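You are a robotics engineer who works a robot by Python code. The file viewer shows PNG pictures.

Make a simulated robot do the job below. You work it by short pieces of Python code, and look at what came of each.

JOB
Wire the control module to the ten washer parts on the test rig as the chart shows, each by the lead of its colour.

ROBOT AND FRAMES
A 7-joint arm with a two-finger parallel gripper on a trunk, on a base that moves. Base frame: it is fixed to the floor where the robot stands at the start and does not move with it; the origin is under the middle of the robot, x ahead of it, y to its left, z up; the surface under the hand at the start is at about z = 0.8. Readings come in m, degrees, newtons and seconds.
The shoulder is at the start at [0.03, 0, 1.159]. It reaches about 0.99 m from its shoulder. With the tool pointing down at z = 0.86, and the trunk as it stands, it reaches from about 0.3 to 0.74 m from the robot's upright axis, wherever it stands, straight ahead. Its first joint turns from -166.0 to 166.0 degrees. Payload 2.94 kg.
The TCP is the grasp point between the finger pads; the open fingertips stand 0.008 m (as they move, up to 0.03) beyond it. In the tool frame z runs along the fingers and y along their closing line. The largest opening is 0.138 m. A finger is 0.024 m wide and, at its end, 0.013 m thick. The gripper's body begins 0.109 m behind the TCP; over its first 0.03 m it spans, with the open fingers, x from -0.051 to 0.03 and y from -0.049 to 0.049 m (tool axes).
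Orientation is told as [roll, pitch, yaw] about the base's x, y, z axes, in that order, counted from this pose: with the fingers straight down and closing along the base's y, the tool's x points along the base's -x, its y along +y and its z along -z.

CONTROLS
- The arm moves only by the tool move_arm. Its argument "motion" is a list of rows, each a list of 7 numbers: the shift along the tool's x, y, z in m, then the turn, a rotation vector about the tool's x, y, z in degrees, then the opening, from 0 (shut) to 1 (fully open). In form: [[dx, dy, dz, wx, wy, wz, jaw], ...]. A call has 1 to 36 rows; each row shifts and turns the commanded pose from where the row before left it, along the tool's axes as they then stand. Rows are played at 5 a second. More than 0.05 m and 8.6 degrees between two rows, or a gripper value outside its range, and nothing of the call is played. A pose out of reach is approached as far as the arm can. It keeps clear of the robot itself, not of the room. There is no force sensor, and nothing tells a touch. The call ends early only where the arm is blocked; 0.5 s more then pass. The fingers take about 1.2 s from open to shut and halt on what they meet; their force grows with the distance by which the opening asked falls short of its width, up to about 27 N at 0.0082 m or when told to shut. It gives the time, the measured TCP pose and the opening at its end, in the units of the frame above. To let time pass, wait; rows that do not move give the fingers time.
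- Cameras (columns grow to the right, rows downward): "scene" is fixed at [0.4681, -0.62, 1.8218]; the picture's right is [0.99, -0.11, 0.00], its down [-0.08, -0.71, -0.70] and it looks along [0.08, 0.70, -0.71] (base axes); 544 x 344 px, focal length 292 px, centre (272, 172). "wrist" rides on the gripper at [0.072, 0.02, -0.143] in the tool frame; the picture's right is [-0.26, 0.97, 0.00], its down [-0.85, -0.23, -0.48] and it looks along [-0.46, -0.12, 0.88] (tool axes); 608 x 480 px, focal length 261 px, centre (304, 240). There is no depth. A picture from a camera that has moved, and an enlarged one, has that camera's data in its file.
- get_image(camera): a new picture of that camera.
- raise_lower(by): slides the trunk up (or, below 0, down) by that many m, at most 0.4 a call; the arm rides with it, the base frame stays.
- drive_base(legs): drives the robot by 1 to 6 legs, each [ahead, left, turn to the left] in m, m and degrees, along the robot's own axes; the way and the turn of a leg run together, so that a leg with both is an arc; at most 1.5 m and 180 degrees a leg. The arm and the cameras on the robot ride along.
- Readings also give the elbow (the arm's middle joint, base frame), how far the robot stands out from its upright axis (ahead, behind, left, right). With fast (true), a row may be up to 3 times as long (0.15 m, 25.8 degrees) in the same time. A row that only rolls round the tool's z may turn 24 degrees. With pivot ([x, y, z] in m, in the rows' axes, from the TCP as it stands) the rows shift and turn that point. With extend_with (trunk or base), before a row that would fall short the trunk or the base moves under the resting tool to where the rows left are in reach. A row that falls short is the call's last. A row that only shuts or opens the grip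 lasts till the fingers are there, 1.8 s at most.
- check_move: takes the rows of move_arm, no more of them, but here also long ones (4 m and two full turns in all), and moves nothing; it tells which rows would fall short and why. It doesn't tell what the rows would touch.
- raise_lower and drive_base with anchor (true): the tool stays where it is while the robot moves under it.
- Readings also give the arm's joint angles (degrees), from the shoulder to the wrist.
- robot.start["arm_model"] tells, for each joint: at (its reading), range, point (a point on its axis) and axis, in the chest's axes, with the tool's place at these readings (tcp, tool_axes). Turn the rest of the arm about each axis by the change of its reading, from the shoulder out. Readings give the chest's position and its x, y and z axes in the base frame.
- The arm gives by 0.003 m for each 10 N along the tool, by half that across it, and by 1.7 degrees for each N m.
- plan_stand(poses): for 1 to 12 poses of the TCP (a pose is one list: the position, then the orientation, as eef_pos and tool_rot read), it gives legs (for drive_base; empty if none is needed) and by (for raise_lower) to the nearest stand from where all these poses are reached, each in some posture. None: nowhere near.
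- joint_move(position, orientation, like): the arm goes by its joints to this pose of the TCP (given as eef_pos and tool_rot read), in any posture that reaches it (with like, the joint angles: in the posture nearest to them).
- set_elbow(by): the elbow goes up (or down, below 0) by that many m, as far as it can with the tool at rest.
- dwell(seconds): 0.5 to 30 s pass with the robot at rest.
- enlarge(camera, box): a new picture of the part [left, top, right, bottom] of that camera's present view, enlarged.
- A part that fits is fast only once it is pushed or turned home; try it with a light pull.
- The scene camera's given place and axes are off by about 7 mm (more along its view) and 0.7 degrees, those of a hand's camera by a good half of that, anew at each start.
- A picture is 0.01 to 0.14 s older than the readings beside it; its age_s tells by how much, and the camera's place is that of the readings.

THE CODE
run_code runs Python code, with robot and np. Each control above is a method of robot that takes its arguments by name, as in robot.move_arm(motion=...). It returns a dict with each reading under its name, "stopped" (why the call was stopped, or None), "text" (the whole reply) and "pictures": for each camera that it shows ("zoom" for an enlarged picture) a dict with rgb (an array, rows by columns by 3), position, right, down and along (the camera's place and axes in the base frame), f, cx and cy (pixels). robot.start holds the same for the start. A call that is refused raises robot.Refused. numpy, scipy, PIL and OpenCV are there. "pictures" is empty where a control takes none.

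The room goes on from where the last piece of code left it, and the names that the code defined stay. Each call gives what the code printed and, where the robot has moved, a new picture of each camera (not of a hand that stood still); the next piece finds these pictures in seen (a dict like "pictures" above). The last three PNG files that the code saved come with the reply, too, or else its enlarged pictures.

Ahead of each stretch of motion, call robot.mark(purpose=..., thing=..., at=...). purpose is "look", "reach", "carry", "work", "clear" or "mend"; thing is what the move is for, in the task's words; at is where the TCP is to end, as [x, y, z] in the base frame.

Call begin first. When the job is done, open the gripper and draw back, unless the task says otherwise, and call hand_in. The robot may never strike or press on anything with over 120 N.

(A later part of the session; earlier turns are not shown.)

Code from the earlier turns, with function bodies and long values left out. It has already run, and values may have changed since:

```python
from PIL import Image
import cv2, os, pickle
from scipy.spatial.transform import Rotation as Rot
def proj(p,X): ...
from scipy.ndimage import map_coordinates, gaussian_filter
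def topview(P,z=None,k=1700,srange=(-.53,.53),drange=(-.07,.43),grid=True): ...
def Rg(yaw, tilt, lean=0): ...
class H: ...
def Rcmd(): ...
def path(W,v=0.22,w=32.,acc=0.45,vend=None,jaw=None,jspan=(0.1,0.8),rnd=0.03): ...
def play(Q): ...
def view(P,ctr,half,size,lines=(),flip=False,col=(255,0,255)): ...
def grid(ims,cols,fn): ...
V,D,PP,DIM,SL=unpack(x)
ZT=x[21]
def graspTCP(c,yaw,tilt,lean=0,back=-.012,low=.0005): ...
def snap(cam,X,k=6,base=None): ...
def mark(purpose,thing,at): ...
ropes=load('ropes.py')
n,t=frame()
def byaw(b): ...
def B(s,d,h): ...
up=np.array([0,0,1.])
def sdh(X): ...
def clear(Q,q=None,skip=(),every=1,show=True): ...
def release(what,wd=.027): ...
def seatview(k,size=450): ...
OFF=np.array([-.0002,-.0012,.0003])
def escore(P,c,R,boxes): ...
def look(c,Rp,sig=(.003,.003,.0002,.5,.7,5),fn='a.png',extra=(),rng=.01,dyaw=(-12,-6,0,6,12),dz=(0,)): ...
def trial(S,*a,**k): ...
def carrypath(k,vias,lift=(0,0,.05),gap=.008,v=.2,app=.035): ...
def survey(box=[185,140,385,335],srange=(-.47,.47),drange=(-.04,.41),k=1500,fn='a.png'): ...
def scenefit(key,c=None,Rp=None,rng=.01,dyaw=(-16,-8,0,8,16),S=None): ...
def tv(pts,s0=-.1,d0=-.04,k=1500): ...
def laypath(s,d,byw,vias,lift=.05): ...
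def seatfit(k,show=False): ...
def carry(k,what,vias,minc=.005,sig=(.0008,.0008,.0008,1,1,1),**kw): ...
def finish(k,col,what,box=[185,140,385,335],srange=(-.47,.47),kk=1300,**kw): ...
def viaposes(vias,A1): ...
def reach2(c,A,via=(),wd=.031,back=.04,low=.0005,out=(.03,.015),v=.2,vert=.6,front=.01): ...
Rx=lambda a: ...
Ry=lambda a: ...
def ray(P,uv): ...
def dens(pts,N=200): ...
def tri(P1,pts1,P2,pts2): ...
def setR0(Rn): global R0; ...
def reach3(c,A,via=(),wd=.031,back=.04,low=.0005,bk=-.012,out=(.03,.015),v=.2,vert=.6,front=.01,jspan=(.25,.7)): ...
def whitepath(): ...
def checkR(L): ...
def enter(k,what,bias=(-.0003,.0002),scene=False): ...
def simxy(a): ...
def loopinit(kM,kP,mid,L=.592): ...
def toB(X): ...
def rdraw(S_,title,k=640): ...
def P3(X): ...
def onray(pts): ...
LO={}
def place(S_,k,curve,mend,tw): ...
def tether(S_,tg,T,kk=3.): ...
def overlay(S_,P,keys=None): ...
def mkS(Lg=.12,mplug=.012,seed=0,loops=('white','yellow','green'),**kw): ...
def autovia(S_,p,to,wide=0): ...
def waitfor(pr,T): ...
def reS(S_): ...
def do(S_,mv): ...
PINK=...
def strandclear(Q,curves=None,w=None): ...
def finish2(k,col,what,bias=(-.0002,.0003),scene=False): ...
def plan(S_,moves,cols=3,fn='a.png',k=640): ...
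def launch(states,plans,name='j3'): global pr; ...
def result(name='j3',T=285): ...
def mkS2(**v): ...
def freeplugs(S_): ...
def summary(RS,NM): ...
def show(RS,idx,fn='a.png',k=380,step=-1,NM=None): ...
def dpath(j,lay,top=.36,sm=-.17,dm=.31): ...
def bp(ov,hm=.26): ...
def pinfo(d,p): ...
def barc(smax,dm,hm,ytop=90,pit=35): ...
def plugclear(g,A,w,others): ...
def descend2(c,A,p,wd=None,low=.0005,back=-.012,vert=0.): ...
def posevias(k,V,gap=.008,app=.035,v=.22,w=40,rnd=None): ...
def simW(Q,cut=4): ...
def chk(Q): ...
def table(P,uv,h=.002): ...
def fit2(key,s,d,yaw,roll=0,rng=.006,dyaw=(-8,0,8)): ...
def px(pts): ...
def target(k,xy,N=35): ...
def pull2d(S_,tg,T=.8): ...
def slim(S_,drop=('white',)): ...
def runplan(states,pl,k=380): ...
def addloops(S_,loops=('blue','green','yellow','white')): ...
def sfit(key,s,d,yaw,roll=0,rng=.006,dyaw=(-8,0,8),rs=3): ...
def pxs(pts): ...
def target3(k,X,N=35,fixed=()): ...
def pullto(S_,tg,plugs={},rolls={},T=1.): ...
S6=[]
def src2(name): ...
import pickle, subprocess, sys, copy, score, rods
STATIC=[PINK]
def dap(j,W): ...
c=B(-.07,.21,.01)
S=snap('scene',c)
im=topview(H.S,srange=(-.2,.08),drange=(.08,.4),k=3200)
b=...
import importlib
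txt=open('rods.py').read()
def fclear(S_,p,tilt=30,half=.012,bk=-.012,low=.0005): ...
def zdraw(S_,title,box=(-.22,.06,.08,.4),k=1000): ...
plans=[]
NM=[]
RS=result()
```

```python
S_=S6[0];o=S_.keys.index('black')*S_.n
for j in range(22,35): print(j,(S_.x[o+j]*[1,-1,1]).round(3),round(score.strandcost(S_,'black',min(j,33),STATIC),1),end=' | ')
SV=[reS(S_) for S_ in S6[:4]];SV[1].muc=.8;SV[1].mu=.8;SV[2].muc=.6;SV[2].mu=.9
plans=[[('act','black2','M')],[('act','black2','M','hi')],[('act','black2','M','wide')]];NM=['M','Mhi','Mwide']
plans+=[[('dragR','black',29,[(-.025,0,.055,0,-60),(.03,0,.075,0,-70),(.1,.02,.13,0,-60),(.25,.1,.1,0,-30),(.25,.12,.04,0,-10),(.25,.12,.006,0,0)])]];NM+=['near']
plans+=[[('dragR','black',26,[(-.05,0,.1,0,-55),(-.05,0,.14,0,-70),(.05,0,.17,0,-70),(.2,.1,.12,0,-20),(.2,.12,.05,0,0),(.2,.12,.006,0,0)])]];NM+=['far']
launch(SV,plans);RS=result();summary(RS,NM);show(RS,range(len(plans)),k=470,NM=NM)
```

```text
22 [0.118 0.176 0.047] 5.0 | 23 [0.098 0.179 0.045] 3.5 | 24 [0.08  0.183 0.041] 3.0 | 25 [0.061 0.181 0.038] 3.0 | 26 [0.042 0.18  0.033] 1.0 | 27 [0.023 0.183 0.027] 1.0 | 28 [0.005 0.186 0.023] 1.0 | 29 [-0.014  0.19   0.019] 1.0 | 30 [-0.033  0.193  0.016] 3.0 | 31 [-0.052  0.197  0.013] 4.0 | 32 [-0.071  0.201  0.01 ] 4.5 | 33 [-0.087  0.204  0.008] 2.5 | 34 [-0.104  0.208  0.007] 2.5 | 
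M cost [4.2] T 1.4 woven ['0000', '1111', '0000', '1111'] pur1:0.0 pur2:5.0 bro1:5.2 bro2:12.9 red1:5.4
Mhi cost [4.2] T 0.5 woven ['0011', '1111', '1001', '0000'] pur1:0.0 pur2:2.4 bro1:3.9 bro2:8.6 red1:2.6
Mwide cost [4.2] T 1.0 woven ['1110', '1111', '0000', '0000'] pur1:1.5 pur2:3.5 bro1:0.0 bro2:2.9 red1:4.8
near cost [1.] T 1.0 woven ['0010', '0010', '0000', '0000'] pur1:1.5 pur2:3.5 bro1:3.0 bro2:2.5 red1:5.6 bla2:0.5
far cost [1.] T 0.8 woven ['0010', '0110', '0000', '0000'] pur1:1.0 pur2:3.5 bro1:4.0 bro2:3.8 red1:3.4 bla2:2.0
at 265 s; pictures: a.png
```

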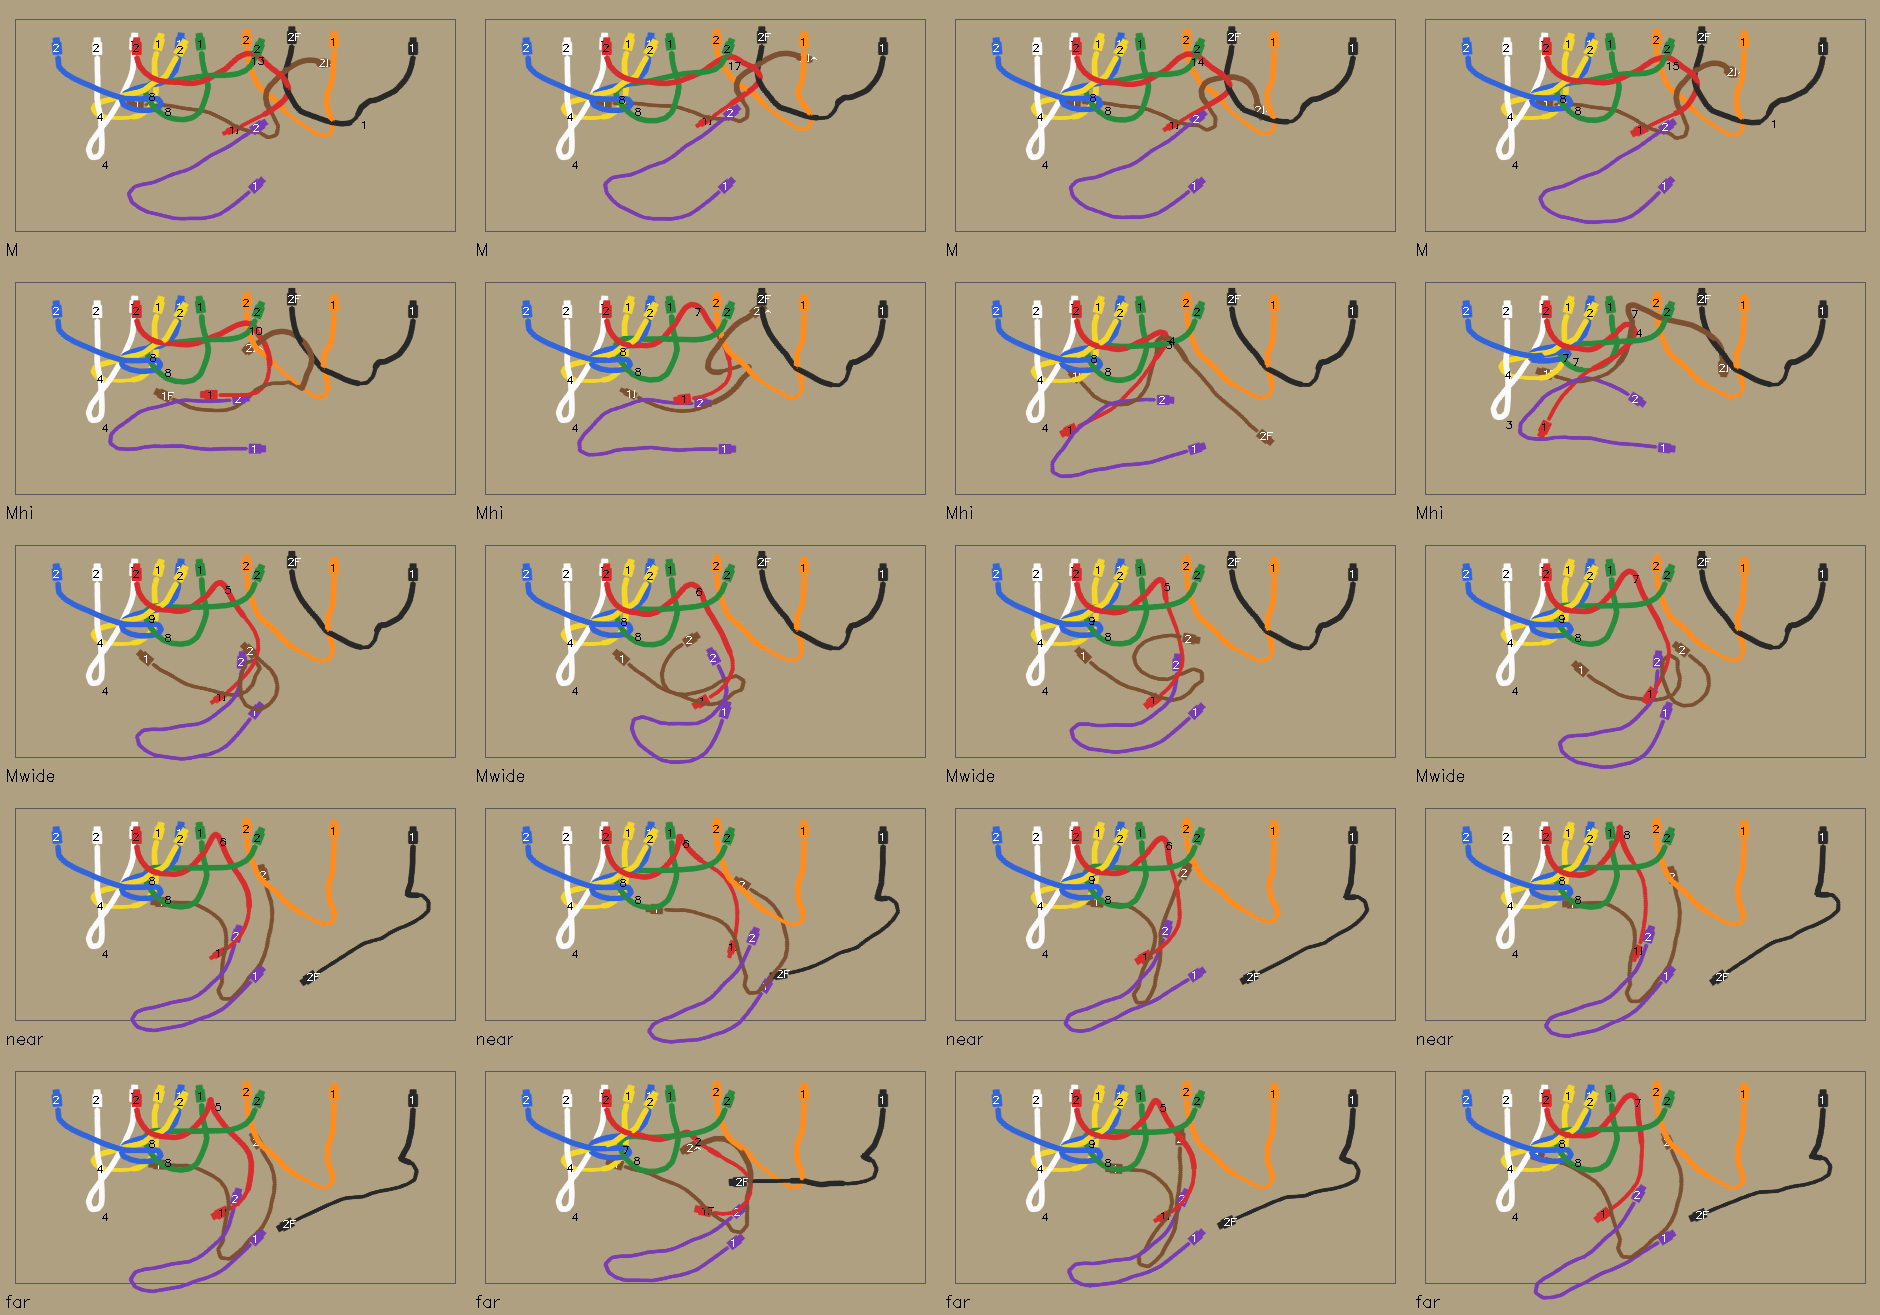

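```python
txt=open('rods.py').read();txt=txt[:txt.index('def dragR')]+'''def dragR(s,k,j,W,speed=.1,off=0.):
    "grip edge j; W: (ds,dd,h,turn,pitch) from where it lies; pitch lifts the side of the higher node"
    from scipy.ndimage import uniform_filter1d
    o=s.keys.index(k)*s.n;I=np.array([o+j,o+j+1]);E=I[:1];X=s.x[I].copy();m=X.mean(0);u0=s.u[E].copy();s.w[I]=0;s.free[E]=0
    W=np.array([np.r_[m,0,0]]+[[m[0]+a,m[1]-b,c,d,e] for a,b,c,d,e in W]);L=np.r_[0,np.cumsum(np.maximum(np.linalg.norm(np.diff(W[:,:3],axis=0),axis=1),np.linalg.norm(np.diff(W[:,3:],axis=0),axis=1)*speed/40))]
    n=int(L[-1]/speed/s.dt);u=np.linspace(0,1,n+1);l=L[-1]*(u-np.sin(2*np.pi*u)/(2*np.pi)*.5);P=np.stack([np.interp(l,L,W[:,j]) for j in range(5)],1)
    q=int(.2/s.dt);P=uniform_filter1d(np.vstack([P[[0]*q],P,P[[-1]*q]]),q,axis=0,mode='nearest')
    e0=X[1]-X[0];e0[2]=0;e0/=np.linalg.norm(e0);ax=np.cross(e0,[0,0,1.]);RR=(Rot.from_euler('z',P[:,3:4],degrees=True)*Rot.from_rotvec(np.radians(P[:,4:])*ax)).as_matrix();mx=0
    F0=np.stack([e0,-ax,[0,0,1.]],1);hw=np.array([.014,.017,.1]);c0=np.array([0,0,.1-.004]);us=np.array([.1,.3,.5,.7,.9]);sg=s.seg[abs(s.seg-I[0])>2]
    for i in range(len(P)):
        s.drive=(I,P[i,:3]+(X-m)@RR[i].T,E,u0@RR[i].T);s.step();F=RR[i]@F0
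        if i%20==0: nr=sg[np.linalg.norm((s.x[sg]-P[i,:3])[:,:2],axis=1)<.06]
        if len(nr):
            Y=((s.x[nr,None]*(1-us)[:,None]+s.x[nr+1,None]*us[:,None])-P[i,:3])@F-c0;pen=hw-abs(Y);pm=pen.min(2)
            for a in np.nonzero(pm.max(1)>0)[0]:
                b=pm[a].argmax();x_=pen[a,b].argmin();dv=F[:,x_]*np.sign(Y[a,b,x_])*min(pm[a,b],2e-4)
                for nd,wt in ((nr[a],1-us[b]),(nr[a]+1,us[b])):
                    if s.w[nd]>0: s.x[nd]+=dv*wt;s.v[nd]+=dv*wt/s.dt*.5
        if i%50==0: mx=max(mx,np.r_[s.tens,0].reshape(-1,s.n)[:,4:-5].max())
    s.drive=None;s.w[I]=1/s.m[I];s.free[E]=1;s.run(.6);return mx
Sim.dragR=dragR
''';open('rods.py','w').write(txt);exec(txt[txt.index('def dragR'):],rods.__dict__)
rs_=np.random.RandomState(1);plans=[];NM=[]
for i in range(40):
    h=rs_.uniform(.010,.024);pit=rs_.uniform(8,28);ds=rs_.uniform(-.06,-.015);dd=-ds*rs_.uniform(0,.5);tu=np.clip((.06+ds)*700+rs_.uniform(0,22),0,55)
    v=(round(h,3),round(pit),round(ds,3),round(dd,3),round(tu));h,pit,ds,dd,tu=v
    plans.append([('dragR','brown',23,[(0,0,h,0,pit),(ds*.95,dd*.95,h,tu,pit),(ds,dd,.008,tu,3)])]);NM.append(str(tuple(float(u) for u in v)).replace(' ',''))
launch(SV,plans);RS=result()
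def ev1(S_):
    f=fclear(S_,'black2');pi_=pinfo(S_,'black2');return (score.cross(S_,'brown','black')!='')*10+(abs(abs(pi_[3])-180)>15)*5+max(0,10-f.get('bro',12))*.3+max(0,6-f.get('gre',12))*.1+max(0,4-f.get('red',12))*.3
if RS:
  sc_=[np.mean([ev1(reS(v[-1][2])) for v in r]) for r in RS];od=np.argsort(sc_)
  for i in od[:12]: print(NM[i],round(sc_[i],1),[(pinfo(v[-1][2],'black2'),fclear(reS(v[-1][2]),'black2')) for v in RS[i]])
  print([(NM[i],round(sc_[i],1)) for i in od[12:]])
  grid([zdraw(reS(RS[i][v][-1][2]),NM[i]) for v in range(4) for i in od[:7]],7,'a.png')
```

```text
(0.015,19.0,-0.02,0.004,48.0) 2.3 [((-8, 20, -173, 178), {'bro': 9, 'red': -2, 'gre': 6}), ((-8, 20, -170, 178), {'bro': 9, 'red': -2, 'gre': 6}), ((-8, 20, -169, 178), {'bro': 8, 'red': -2, 'gre': 5}), ((-8, 20, -172, 179), {'bro': 8, 'red': -2, 'gre': 7})]
(0.023,17.0,-0.017,0.006,44.0) 2.8 [((-7, 20, -170, 178), {'bro': 9, 'red': -2, 'gre': 8}), ((-8, 20, -169, 177), {'bro': 5, 'red': -2, 'gre': 7}), ((-8, 20, -168, 178), {'bro': 7, 'red': -2, 'gre': 6}), ((-8, 20, -169, 179), {'bro': 6, 'red': -2, 'gre': 5})]
(0.014,22.0,-0.022,0.0,43.0) 2.9 [((-7, 19, -171, 178), {'bro': 8, 'red': -2, 'gre': 4}), ((-8, 20, -169, 178), {'bro': 8, 'red': -2, 'gre': 5}), ((-8, 20, -170, 178), {'bro': 6, 'red': -2, 'gre': 4}), ((-8, 20, -168, 179), {'bro': 5, 'red': -2, 'gre': 5})]
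(0.018,27.0,-0.035,0.0,35.0) 3.2 [((-8, 20, -173, 178), {'bro': 7, 'red': -2, 'gre': 4}), ((-9, 20, -169, 177), {'bro': 6, 'red': -2, 'gre': 5}), ((-8, 19, -172, 178), {'bro': 3, 'red': -2, 'gre': -1}), ((-8, 20, -170, 179), {'bro': 9, 'red': -2, 'gre': 7})]
(0.014,28.0,-0.034,0.006,30.0) 3.2 [((-8, 20, -173, 178), {'bro': 6, 'red': -2, 'gre': 6}), ((-8, 20, -170, 178), {'bro': 7, 'red': -2, 'gre': 10}), ((-8, 19, -171, 178), {'bro': 3, 'red': -2, 'gre': 2}), ((-8, 20, -171, 178), {'bro': 6, 'red': -2, 'gre': 9})]
(0.013,26.0,-0.034,0.0,32.0) 3.5 [((-8, 20, -173, 178), {'bro': 5, 'red': -2, 'gre': 4}), ((-9, 20, -168, 177), {'bro': 6, 'red': -2, 'gre': 5}), ((-8, 19, -170, 178), {'bro': 4, 'red': -2, 'gre': -1}), ((-9, 20, -168, 178), {'bro': 6, 'red': -2, 'gre': 5})]
(0.022,20.0,-0.026,0.005,30.0) 3.7 [((-8, 20, -171, 178), {'bro': 4, 'red': -2, 'gre': 8}), ((-9, 21, -168, 177), {'bro': 4, 'red': -2, 'gre': 7}), ((-8, 20, -169, 178), {'bro': 3, 'red': -2, 'gre': 5}), ((-8, 20, -170, 179), {'bro': 4, 'red': -2, 'gre': 9})]
(0.021,12.0,-0.031,0.008,40.0) 3.7 [((-8, 20, -173, 178), {'bro': 9, 'red': -2, 'gre': 6}), ((-9, 21, -171, 92), {'bro': 7, 'red': -2, 'gre': 7}), ((-9, 20, -170, 177), {'bro': 7, 'red': -2, 'gre': 7}), ((-8, 20, -171, 179), {'bro': 8, 'red': -2, 'gre': 9})]
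(0.018,19.0,-0.022,0.001,33.0) 4.0 [((-8, 20, -171, 178), {'bro': 3, 'red': -2, 'gre': 7}), ((-8, 20, -169, 178), {'bro': 5, 'red': -2, 'gre': 7}), ((-8, 20, -170, 178), {'bro': 3, 'red': -2, 'gre': 4}), ((-8, 20, -168, 179), {'bro': 1, 'red': -2, 'gre': 7})]
(0.021,23.0,-0.018,0.007,32.0) 4.0 [((-7, 20, -170, 178), {'bro': 4, 'red': -2, 'gre': 10}), ((-8, 20, -168, 178), {'bro': 2, 'red': -2, 'gre': 7}), ((-8, 20, -168, 178), {'bro': 4, 'red': -2, 'gre': 7}), ((-8, 20, -169, 179), {'bro': 1, 'red': -2, 'gre': 7})]
(0.02,12.0,-0.034,0.016,37.0) 4.0 [((-8, 20, -173, 178), {'bro': 8, 'red': -2, 'gre': 8}), ((-10, 21, -172, 91), {'bro': 5, 'red': -2}), ((-8, 21, -170, 177), {'bro': 8, 'red': -2, 'gre': 9}), ((-8, 20, -173, 178), {'bro': 6, 'red': -2, 'gre': 11})]
(0.013,24.0,-0.043,0.018,29.0) 4.8 [((-8, 20, -169, 178), {'bro': 4, 'red': -2, 'gre': 7}), ((-9, 21, -171, 92), {'bro': 5, 'red': -2}), ((-9, 20, -168, 178), {'bro': 4, 'red': -2, 'gre': 7}), ((-9, 20, -172, 178), {'bro': 3, 'red': -2, 'gre': 10})]
[('(0.018,21.0,-0.037,0.017,29.0)', np.float64(5.1)), ('(0.021,27.0,-0.046,0.016,29.0)', np.float64(5.4)), ('(0.019,12.0,-0.026,0.001,29.0)', np.float64(5.5)), ('(0.012,27.0,-0.04,0.011,23.0)', np.float64(5.6)), ('(0.011,27.0,-0.034,0.004,23.0)', np.float64(5.7)), ('(0.012,27.0,-0.044,0.017,27.0)', np.float64(6.2)), ('(0.024,23.0,-0.047,0.019,11.0)', np.float64(6.4)), ('(0.016,26.0,-0.047,0.007,12.0)', np.float64(6.4)), ('(0.019,16.0,-0.035,0.002,22.0)', np.float64(6.6)), ('(0.019,8.0,-0.018,0.006,51.0)', np.float64(6.8)), ('(0.02,21.0,-0.048,0.002,16.0)', np.float64(6.8)), ('(0.023,8.0,-0.049,0.015,28.0)', np.float64(6.8)), ('(0.016,22.0,-0.06,0.009,3.0)', np.float64(7.1)), ('(0.023,10.0,-0.058,0.005,21.0)', np.float64(7.8)), ('(0.014,9.0,-0.027,0.01,43.0)', np.float64(8.0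)), ('(0.011,16.0,-0.017,0.005,45.0)', np.float64(8.2)), ('(0.01,22.0,-0.05,0.007,17.0)', np.float64(8.8)), ('(0.013,18.0,-0.032,0.013,23.0)', np.float64(11.2)), ('(0.018,11.0,-0.057,0.003,3.0)', np.float64(13.2)), ('(0.011,19.0,-0.053,0.016,20.0)', np.float64(13.6)), ('(0.01,9.0,-0.059,0.007,20.0)', np.float64(13.7)), ('(0.011,12.0,-0.044,0.009,23.0)', np.float64(13.8)), ('(0.01,9.0,-0.038,0.012,28.0)', np.float64(13.8)), ('(0.012,13.0,-0.028,0.008,23.0)', np.float64(20.4)), ('(0.016,22.0,-0.051,0.022,7.0)', np.float64(20.4)), ('(0.012,11.0,-0.018,0.006,31.0)', np.float64(20.4)), ('(0.011,16.0,-0.029,0.006,23.0)', np.float64(20.4)), ('(0.023,11.0,-0.054,0.022,13.0)', np.float64(20.4))]
at 265 s; pictures: a.png
```

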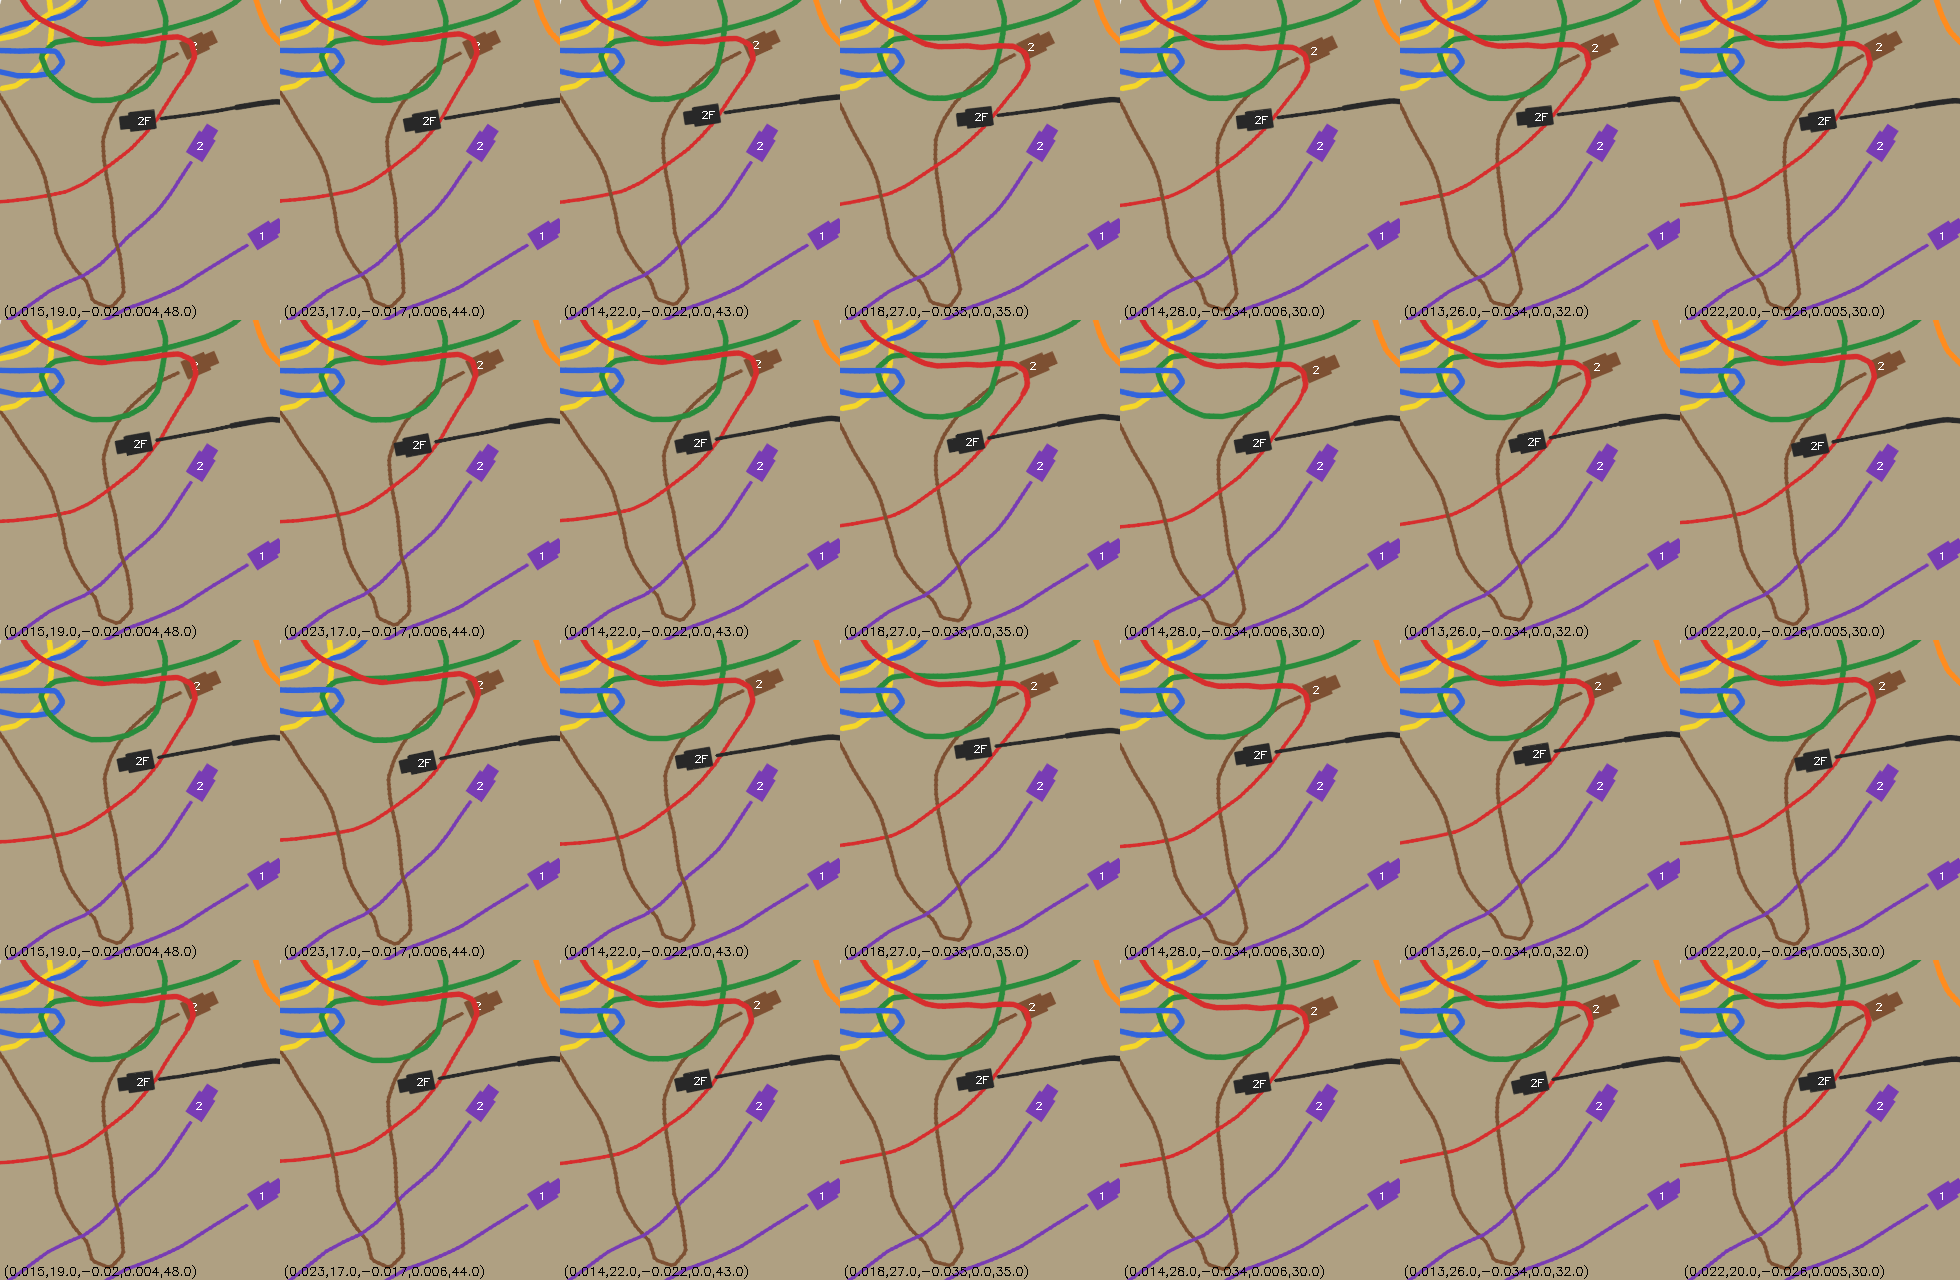

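```python
h,pit,ds,dd,tu=.02,20,-.025,.004,48
plans=[[('dragR','brown',23,[(0,0,h,0,pit),(ds*.95,dd*.95,h,tu,pit),(ds,dd,.008,tu,5)]),('act','black2','M')]]
launch(SV,plans);RS=result();S7=[reS(v[-1][2]) for v in RS[0]]
grid([rdraw(reS(v[i][2]),str(i),k=470) for i in (0,1) for v in RS[0]],4,'a.png')
job=dict(states=[S_.__dict__ for S_ in S7],static=[PINK],leads=['red','brown','purple'],done=[('red2','P'),('black1','P'),('black2','M')],maxc=22,width=7,dw=3,nM=0)
pickle.dump(job,open('s8','wb'))
pr=subprocess.Popen([sys.executable,'search2.py','s8'],stdout=open('s8.err','w'),stderr=subprocess.STDOUT)
waitfor(pr,240);print(open('s8.err').read());print(open('s8.log').read())
```

```text
2.2 1.4 dapex(0.38,) red1M [0.0, 0.6]
2.3 0.8 dapex(0.38,) brown2M [0.0, 0.0]
2.9 1.3 dapex(0.38,) purple2P [0.0, 0.5]
2.9 1.3 dapex(0.38,) purple1P [0.0, 0.5]
3.1 0.8 dapex(0.38,) brown1M [0.0, 0.0]
3.7 0.5 purple2Mwide [0.2]
3.8 0.8 dapex(0.38,) brown2P [0.0, 0.0]

2.1 2.1 dapex(0.38,) red1M purple2M [0.0, 0.6, 0.7]
2.2 1.5 dapex(0.38,) brown2M purple2M [0.0, 0.0, 0.7]
2.2 1.4 dapex(0.38,) red1M brown2M [0.0, 0.6, 0.0]
2.2 1.4 dapex(0.38,) brown2M red1M [0.0, 0.0, 0.6]
2.2 1.3 dapex(0.38,) brown2M purple2P [0.0, 0.0, 0.5]
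2.9 1.3 dapex(0.38,) brown2M purple1P [0.0, 0.0, 0.5]
2.9 1.9 dapex(0.38,) red1M purple1P [0.0, 0.6, 0.5]
at 265 s; pictures: a.png
```

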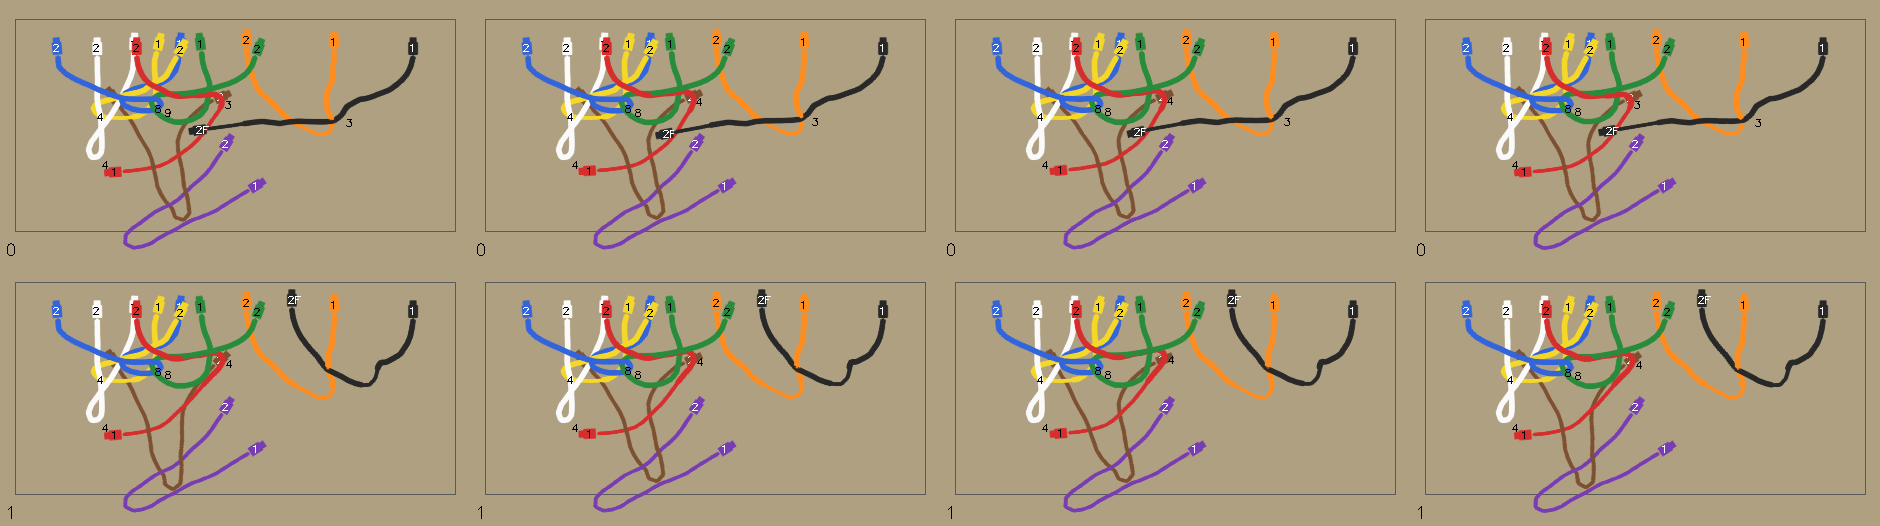

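```python
waitfor(pr,288); print(open('s8.log').read())
```

```text
2.2 1.4 dapex(0.38,) red1M [0.0, 0.6]
2.3 0.8 dapex(0.38,) brown2M [0.0, 0.0]
2.9 1.3 dapex(0.38,) purple2P [0.0, 0.5]
2.9 1.3 dapex(0.38,) purple1P [0.0, 0.5]
3.1 0.8 dapex(0.38,) brown1M [0.0, 0.0]
3.7 0.5 purple2Mwide [0.2]
3.8 0.8 dapex(0.38,) brown2P [0.0, 0.0]

2.1 2.1 dapex(0.38,) red1M purple2M [0.0, 0.6, 0.7]
2.2 1.5 dapex(0.38,) brown2M purple2M [0.0, 0.0, 0.7]
2.2 1.4 dapex(0.38,) red1M brown2M [0.0, 0.6, 0.0]
2.2 1.4 dapex(0.38,) brown2M red1M [0.0, 0.0, 0.6]
2.2 1.3 dapex(0.38,) brown2M purple2P [0.0, 0.0, 0.5]
2.9 1.3 dapex(0.38,) brown2M purple1P [0.0, 0.0, 0.5]
2.9 1.9 dapex(0.38,) red1M purple1P [0.0, 0.6, 0.5]

2.1 2.1 dapex(0.38,) red1M purple2M brown2M [0.0, 0.6, 0.7, 0.0]
2.1 2.1 dapex(0.38,) brown2M purple2M red1M [0.0, 0.0, 0.7, 0.6]
2.2 1.5 dapex(0.38,) brown2M purple2M purple1P [0.0, 0.0, 0.7, 0.0]
2.2 1.5 dapex(0.38,) brown2M purple2P purple1M [0.0, 0.0, 0.5, 0.2]
2.2 2.1 dapex(0.38,) red1M purple2M purple1P [0.0, 0.6, 0.7, 0.0]
2.4 1.9 dapex(0.38,) red1M brown2M purple2P [0.0, 0.6, 0.0, 0.5]
2.4 1.9 dapex(0.38,) brown2M red1M purple2P [0.0, 0.0, 0.6, 0.5]

2.1 2.1 dapex(0.38,) red1M purple2M brown2M brown1P [0.0, 0.6, 0.7, 0.0, 0.0]
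2.1 2.1 dapex(0.38,) red1M purple2M brown2M purple1P [0.0, 0.6, 0.7, 0.0, 0.0]
2.1 2.1 dapex(0.38,) brown2M purple2M red1M brown1P [0.0, 0.0, 0.7, 0.6, 0.0]
2.1 2.1 dapex(0.38,) brown2M purple2M red1M purple1P [0.0, 0.0, 0.7, 0.6, 0.0]
2.1 2.1 dapex(0.38,) brown2M purple2P purple1M red1M [0.0, 0.0, 0.5, 0.2, 0.6]
2.4 1.9 dapex(0.38,) red1M brown2M purple2P brown1P [0.0, 0.6, 0.0, 0.5, 0.0]
2.4 1.9 dapex(0.38,) brown2M red1M purple2P brown1P [0.0, 0.0, 0.6, 0.5, 0.0]

2.1 2.1 dapex(0.38,) red1M purple2M brown2M brown1P purple1P [0.0, 0.6, 0.7, 0.0, 0.0, 0.0]
2.1 2.1 dapex(0.38,) red1M purple2M brown2M purple1P brown1P [0.0, 0.6, 0.7, 0.0, 0.0, 0.0]
2.1 2.1 dapex(0.38,) brown2M purple2P purple1M red1M brown1P [0.0, 0.0, 0.5, 0.2, 0.6, 0.0]
2.4 2.4 dapex(0.38,) brown2M purple2P purple1M red1M brown1Phi [0.0, 0.0, 0.5, 0.2, 0.6, 0.0]

END

at 265 s; pictures: none, as the robot has not moved
```

```python
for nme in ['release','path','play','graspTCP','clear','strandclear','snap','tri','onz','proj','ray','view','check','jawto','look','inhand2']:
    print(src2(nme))
print(sdh(np.array([H.S['position']])), DIM, OFF)
```

```text
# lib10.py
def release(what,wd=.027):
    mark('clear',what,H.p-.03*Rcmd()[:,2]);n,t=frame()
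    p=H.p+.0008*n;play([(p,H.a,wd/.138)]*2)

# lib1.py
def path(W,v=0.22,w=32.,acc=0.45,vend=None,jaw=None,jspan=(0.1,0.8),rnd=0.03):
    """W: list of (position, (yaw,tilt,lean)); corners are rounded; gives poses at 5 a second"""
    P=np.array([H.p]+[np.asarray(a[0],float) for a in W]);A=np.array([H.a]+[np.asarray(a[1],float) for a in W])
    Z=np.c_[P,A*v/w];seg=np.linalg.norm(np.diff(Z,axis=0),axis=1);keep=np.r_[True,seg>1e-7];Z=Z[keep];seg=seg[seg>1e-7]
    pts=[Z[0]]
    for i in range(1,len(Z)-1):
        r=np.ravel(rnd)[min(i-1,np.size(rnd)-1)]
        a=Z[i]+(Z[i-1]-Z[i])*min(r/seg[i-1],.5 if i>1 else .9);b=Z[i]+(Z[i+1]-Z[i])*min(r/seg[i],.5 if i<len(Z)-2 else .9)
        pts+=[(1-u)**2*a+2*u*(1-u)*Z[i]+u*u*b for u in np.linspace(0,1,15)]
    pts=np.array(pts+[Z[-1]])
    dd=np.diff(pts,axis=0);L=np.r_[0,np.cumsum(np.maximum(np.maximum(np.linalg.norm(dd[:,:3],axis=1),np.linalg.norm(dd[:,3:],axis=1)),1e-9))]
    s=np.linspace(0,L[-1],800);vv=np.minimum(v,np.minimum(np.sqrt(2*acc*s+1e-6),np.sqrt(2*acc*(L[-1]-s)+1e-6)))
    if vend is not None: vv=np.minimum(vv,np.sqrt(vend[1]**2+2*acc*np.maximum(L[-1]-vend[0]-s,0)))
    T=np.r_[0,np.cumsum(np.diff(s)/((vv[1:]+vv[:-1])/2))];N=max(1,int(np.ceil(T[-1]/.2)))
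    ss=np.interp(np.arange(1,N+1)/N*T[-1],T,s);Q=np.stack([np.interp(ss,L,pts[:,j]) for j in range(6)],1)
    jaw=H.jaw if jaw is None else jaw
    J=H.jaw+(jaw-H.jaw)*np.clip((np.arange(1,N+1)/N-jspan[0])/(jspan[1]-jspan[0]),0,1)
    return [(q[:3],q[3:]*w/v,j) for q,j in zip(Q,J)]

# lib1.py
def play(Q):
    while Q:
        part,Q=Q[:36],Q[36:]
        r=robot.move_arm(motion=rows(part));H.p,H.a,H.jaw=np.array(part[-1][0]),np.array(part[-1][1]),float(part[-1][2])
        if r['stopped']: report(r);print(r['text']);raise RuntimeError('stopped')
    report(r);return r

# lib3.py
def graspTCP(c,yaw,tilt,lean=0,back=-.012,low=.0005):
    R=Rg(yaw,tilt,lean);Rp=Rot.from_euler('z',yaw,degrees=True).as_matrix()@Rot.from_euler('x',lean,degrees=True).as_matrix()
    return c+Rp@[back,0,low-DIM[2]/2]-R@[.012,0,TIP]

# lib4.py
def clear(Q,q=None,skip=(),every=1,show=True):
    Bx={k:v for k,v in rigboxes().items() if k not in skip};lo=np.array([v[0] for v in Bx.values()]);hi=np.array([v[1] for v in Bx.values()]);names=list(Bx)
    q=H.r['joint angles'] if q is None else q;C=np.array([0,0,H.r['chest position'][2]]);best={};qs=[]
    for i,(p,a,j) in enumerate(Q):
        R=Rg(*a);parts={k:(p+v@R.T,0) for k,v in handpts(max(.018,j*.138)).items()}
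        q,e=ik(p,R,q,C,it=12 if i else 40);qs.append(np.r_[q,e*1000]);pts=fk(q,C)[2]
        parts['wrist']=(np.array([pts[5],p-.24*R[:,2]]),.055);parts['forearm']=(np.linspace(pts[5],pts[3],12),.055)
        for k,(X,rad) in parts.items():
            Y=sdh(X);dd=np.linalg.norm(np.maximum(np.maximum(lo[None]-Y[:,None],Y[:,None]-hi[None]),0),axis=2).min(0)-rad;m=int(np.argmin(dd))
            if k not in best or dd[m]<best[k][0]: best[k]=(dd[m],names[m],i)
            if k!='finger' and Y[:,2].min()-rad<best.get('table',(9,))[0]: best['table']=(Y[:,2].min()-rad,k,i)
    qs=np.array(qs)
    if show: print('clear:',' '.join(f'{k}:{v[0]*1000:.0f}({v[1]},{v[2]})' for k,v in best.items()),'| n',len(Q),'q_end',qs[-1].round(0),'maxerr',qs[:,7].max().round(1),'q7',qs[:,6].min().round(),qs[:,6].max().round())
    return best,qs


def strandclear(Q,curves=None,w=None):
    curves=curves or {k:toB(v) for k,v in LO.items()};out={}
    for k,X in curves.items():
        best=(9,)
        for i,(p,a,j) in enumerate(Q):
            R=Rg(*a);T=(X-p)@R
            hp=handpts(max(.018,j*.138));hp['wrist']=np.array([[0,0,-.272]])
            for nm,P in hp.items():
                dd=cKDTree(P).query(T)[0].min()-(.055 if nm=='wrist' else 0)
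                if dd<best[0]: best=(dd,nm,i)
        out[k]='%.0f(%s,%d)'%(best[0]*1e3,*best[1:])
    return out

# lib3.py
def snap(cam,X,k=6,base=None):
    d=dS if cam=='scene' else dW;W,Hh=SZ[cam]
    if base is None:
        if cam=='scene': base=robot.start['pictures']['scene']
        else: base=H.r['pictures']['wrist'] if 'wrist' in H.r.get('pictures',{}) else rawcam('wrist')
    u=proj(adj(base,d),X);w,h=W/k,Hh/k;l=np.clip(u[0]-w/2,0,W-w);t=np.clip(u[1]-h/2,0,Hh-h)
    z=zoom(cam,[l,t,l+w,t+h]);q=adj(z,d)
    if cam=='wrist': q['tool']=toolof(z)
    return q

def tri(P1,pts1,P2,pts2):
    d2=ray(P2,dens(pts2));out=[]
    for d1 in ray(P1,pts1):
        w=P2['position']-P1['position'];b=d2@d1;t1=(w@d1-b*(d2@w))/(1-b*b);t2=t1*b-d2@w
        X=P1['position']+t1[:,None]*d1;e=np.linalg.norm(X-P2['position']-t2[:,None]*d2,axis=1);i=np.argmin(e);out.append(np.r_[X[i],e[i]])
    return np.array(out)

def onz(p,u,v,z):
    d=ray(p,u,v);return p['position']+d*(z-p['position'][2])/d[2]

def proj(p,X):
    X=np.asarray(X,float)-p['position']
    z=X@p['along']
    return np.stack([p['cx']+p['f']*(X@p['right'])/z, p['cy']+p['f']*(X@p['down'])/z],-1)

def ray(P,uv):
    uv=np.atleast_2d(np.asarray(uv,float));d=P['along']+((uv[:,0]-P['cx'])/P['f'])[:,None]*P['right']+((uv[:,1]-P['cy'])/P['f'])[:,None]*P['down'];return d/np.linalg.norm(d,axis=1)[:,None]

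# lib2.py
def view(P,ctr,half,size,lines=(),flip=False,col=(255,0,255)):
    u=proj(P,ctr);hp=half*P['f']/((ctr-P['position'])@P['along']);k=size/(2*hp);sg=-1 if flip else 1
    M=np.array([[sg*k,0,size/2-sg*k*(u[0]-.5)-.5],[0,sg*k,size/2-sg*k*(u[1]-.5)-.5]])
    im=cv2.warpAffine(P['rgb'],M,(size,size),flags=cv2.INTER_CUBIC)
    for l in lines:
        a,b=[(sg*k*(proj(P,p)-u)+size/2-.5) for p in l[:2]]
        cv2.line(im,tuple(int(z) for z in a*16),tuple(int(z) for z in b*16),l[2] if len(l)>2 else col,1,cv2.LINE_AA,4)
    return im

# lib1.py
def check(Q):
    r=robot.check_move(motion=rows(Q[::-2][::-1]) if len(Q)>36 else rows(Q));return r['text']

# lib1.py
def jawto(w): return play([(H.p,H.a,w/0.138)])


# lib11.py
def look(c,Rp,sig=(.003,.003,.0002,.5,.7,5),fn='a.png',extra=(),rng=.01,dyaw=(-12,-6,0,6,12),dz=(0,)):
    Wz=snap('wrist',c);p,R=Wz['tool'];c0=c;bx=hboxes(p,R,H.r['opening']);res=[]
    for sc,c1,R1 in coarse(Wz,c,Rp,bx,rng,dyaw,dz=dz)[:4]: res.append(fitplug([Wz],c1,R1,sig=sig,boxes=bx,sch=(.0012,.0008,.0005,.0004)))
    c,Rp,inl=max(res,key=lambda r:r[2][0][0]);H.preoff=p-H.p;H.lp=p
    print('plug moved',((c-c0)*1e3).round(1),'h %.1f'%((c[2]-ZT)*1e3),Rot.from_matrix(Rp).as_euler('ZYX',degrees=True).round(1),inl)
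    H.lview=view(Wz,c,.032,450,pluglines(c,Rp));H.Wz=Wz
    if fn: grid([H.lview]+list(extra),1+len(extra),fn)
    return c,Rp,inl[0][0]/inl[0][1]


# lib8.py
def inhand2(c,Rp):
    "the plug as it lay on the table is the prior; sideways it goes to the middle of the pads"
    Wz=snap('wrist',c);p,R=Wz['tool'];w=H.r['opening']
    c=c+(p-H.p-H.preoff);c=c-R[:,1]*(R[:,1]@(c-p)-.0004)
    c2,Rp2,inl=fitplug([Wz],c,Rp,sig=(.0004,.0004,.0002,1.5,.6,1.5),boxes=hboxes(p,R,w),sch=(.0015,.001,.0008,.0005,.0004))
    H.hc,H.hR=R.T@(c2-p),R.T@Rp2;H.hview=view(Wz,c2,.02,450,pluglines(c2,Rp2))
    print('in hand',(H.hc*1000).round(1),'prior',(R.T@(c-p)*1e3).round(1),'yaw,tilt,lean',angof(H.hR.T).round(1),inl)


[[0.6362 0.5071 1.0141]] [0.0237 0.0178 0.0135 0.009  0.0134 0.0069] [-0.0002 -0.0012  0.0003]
at 265 s; pictures: none, as the robot has not moved
```

```python
def strandline(Pc,s0,d0,yaw,h,L=.012,W=.008,col=None):
    "centre points of the darker strand across a strip, on the plane h"
    y=np.radians(yaw);e=np.array([np.cos(y),-np.sin(y)]);l=np.array([-np.sin(y),-np.cos(y)]);us=np.linspace(-W,W,161);out=[]
    for a in np.linspace(-L,L,7):
        X=np.array([B(*(np.array([s0,d0])+a*e+u*l),h) for u in us]);uv=proj(Pc,X)-.5
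        im=np.stack([map_coordinates(Pc['rgb'][:,:,c].astype(float),[uv[:,1],uv[:,0]],order=1) for c in range(3)],1)
        ch=im/im.sum(1,keepdims=True);sg=np.linalg.norm(ch-np.median(ch,0),axis=1);sg=gaussian_filter(sg,3);m=sg>sg.max()*.55
        out.append(X[m].mean(0))
    return np.array(out)
S=snap('scene',B(-.08,.26,.004))
for hh in (.002,.004,.006):
    Xs=strandline(S,-.08,.26,90,hh);print(hh,sdh(Xs).round(4)[:,:2].tolist())
SB=S;XsB=strandline(S,-.08,.26,90,.004)
cB=XsB.mean(0);AB=(byaw(89),5,0)
def strandTCP(c,A,low=.0007): return graspTCP(np.r_[c[:2],ZT+DIM[2]/2],*A,low=low,back=-.012)
g=strandTCP(cB,AB)-OFF;pre=g+.045*up
Hs=(H.p.copy(),H.a.copy(),H.jaw);H.jaw=.027/.138;H.p=H.p+.0008*n
W=[(H.p-.03*Rcmd()[:,2]-.015*n,H.a),(B(-.16,.17,.24),(byaw(90),22,0)),(pre+.05*up+.01*n,(AB[0],8,0)),(pre,AB)]
Q=path(W,v=.22,w=40,jaw=.016/.138,jspan=(.3,.8),rnd=[.02,.06,.04]);H.p,H.a,H.jaw=Hs
clear(Q[1:]);print(chk(Q));cur={k:toB(v) for k,v in LO.items()};cur['red']=toB(S6[0].curve('red')[:-4]);print(strandclear(Q[3:],cur))
```

```text
0.002 [[-0.0822, 0.272], [-0.0818, 0.268], [-0.0814, 0.264], [-0.0809, 0.26], [-0.0807, 0.256], [-0.0804, 0.252], [-0.0801, 0.248]]
0.004 [[-0.0808, 0.272], [-0.0803, 0.268], [-0.08, 0.264], [-0.0794, 0.26], [-0.0792, 0.256], [-0.0789, 0.252], [-0.0787, 0.248]]
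0.006 [[-0.0793, 0.272], [-0.0788, 0.268], [-0.0786, 0.264], [-0.0781, 0.26], [-0.0778, 0.256], [-0.0774, 0.252], [-0.0771, 0.248]]
clear: finger:21(bootP3,0) body:62(valves,0) table:182(body,9) cam:154(valves,0) flange:125(valves,0) wrist:141(valves,0) forearm:167(parts,0) | n 10 q_end [-20.  16.  -0. 118.   0.  41.  -0.   0.] maxerr 0.0 q7 -0.0 17.0
every row is in reach
{'yellow': '52(finger,0)', 'blue': '79(finger,2)', 'green': '53(finger,5)', 'white': '100(finger,0)', 'pink': '313(finger,6)', 'red': '34(finger,7)'}
at 265 s; pictures: scene, wrist, 1369_zoom.png
```

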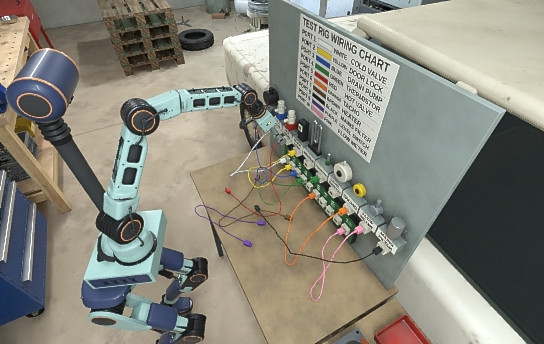

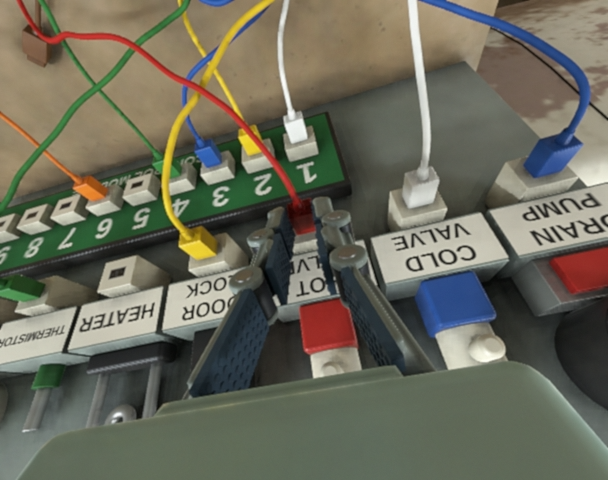

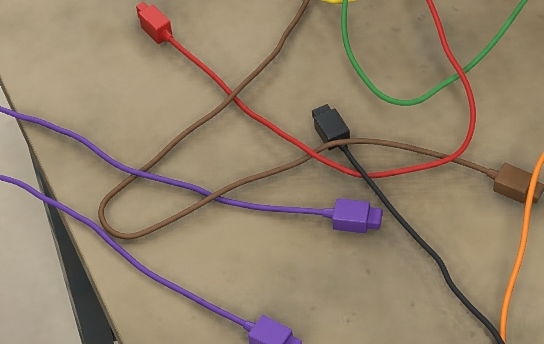

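```python
release('red lead plug in HOT VALVE')
W=[(H.p-.03*Rcmd()[:,2]-.015*n,H.a),(B(-.16,.17,.24),(byaw(90),22,0)),(pre+.05*up+.01*n,(AB[0],8,0)),(pre,AB)]
Q=path(W,v=.22,w=40,jaw=.016/.138,jspan=(.3,.8),rnd=[.02,.06,.04])
mark('reach','brown lead (lying on the black plug)',g);play(Q)
Wz=snap('wrist',cB,k=4);Ws=Wz
grid([view(Wz,cB+.02*n,.06,700,[(XsB[0],XsB[-1])]),cv2.resize(seatfit('P3'),(700,700))],2,'a.png')
```

```text
t 266.2 pos [0.5928 0.351  1.0514] ang [21.3 29.1 -0.1] off mm [2.3 0.3 0.4] deg [-0.07 -0.06 -0.31] open 0.0274 q [-52.3, 27.6, -26.0, 77.9, 8.5, 48.3, 6.8] chest 1.0302 
t 268.9 pos [0.4351 0.1489 0.8782] ang [20.2  5.   0. ] off mm [ 0.5  1.4 -0.1] deg [ 0.04 -0.41 -0.03] open 0.0165 q [-45.7, 17.8, -29.0, 117.9, 13.0, 41.8, -11.4] chest 1.0304 
P3 red right -0.18 up 0.04 out -0.01 [(52, 57)]
at 269 s; pictures: scene, wrist, a.png
```

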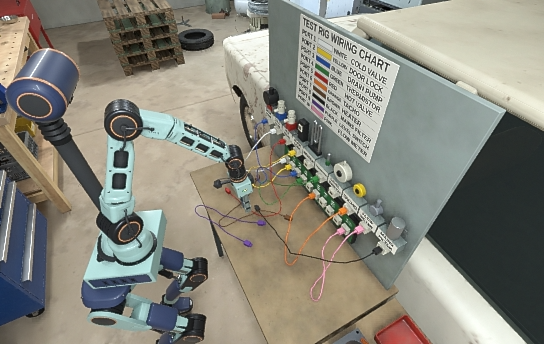

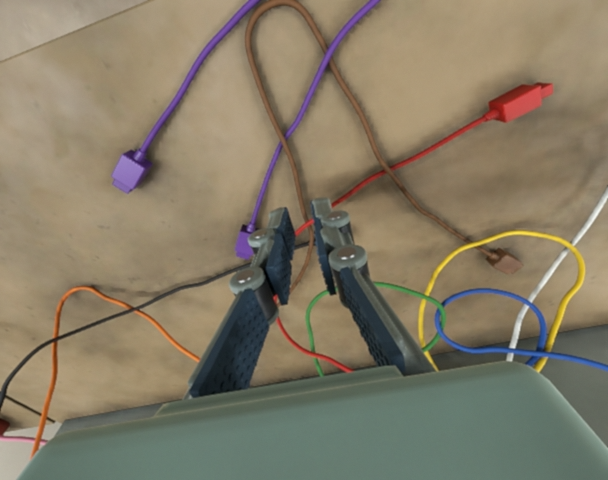

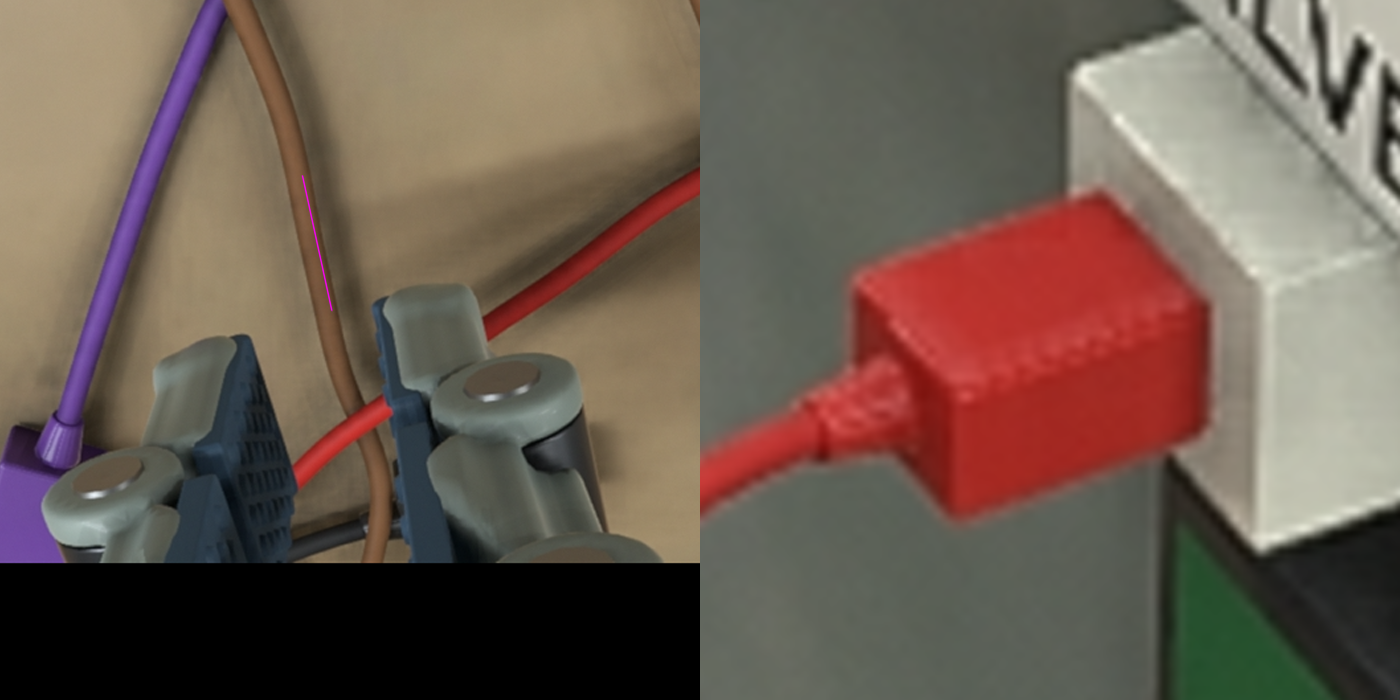

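```python
for hh in (.004,.005,.006):
    print(hh,sdh(strandline(SB,-.08,.26,90,hh).mean(0)[None])[0].round(4),sdh(strandline(Wz,-.079,.265,89,hh,L=.008).mean(0)[None])[0].round(4))
cB=strandline(SB,-.08,.26,90,.005).mean(0)
p_,R_=Wz['tool'];offp=p_-H.p
g=strandTCP(cB,AB,low=.001)-offp
Q=path([(g+.02*up,AB),(g,AB)],v=.08,acc=.2,vend=(.008,.03),rnd=.015)
play(Q+[Q[-1],(Q[-1][0],Q[-1][1],0.)])
hcB=Rg(*AB).T@(cB-g-offp);print(hcB)
def gpose(ds,dd,h,tu,pit):
    a=np.array([AB[0]+tu,AB[1]+pit,0]);s0,d0,_=sdh(cB[None])[0];return (B(s0+ds,d0+dd,h)-Rg(*a)@hcB-offp,a)
Wz=snap('wrist',cB,k=4)
Image.fromarray(view(Wz,cB+.01*n,.04,700)).save('a.png')
assert .0003<H.r['opening']<.006
```

```text
0.004 [-0.0796  0.26    0.004 ] [-0.0794  0.265   0.004 ]
0.005 [-0.0789  0.26    0.005 ] [-0.0794  0.265   0.005 ]
0.006 [-0.0782  0.26    0.006 ] [-0.0795  0.265   0.006 ]
t 271.4 pos [0.4348 0.1463 0.8312] ang [20.2  5.   0. ] off mm [0.8 0.7 0. ] deg [ 0.04 -0.41 -0.03] open 0.0028 q [-42.3, 22.9, -25.8, 120.2, 17.4, 34.8, -15.6] chest 1.0304 
[-0.0003 -0.      0.0271]
at 272 s; pictures: scene, wrist, a.png
```

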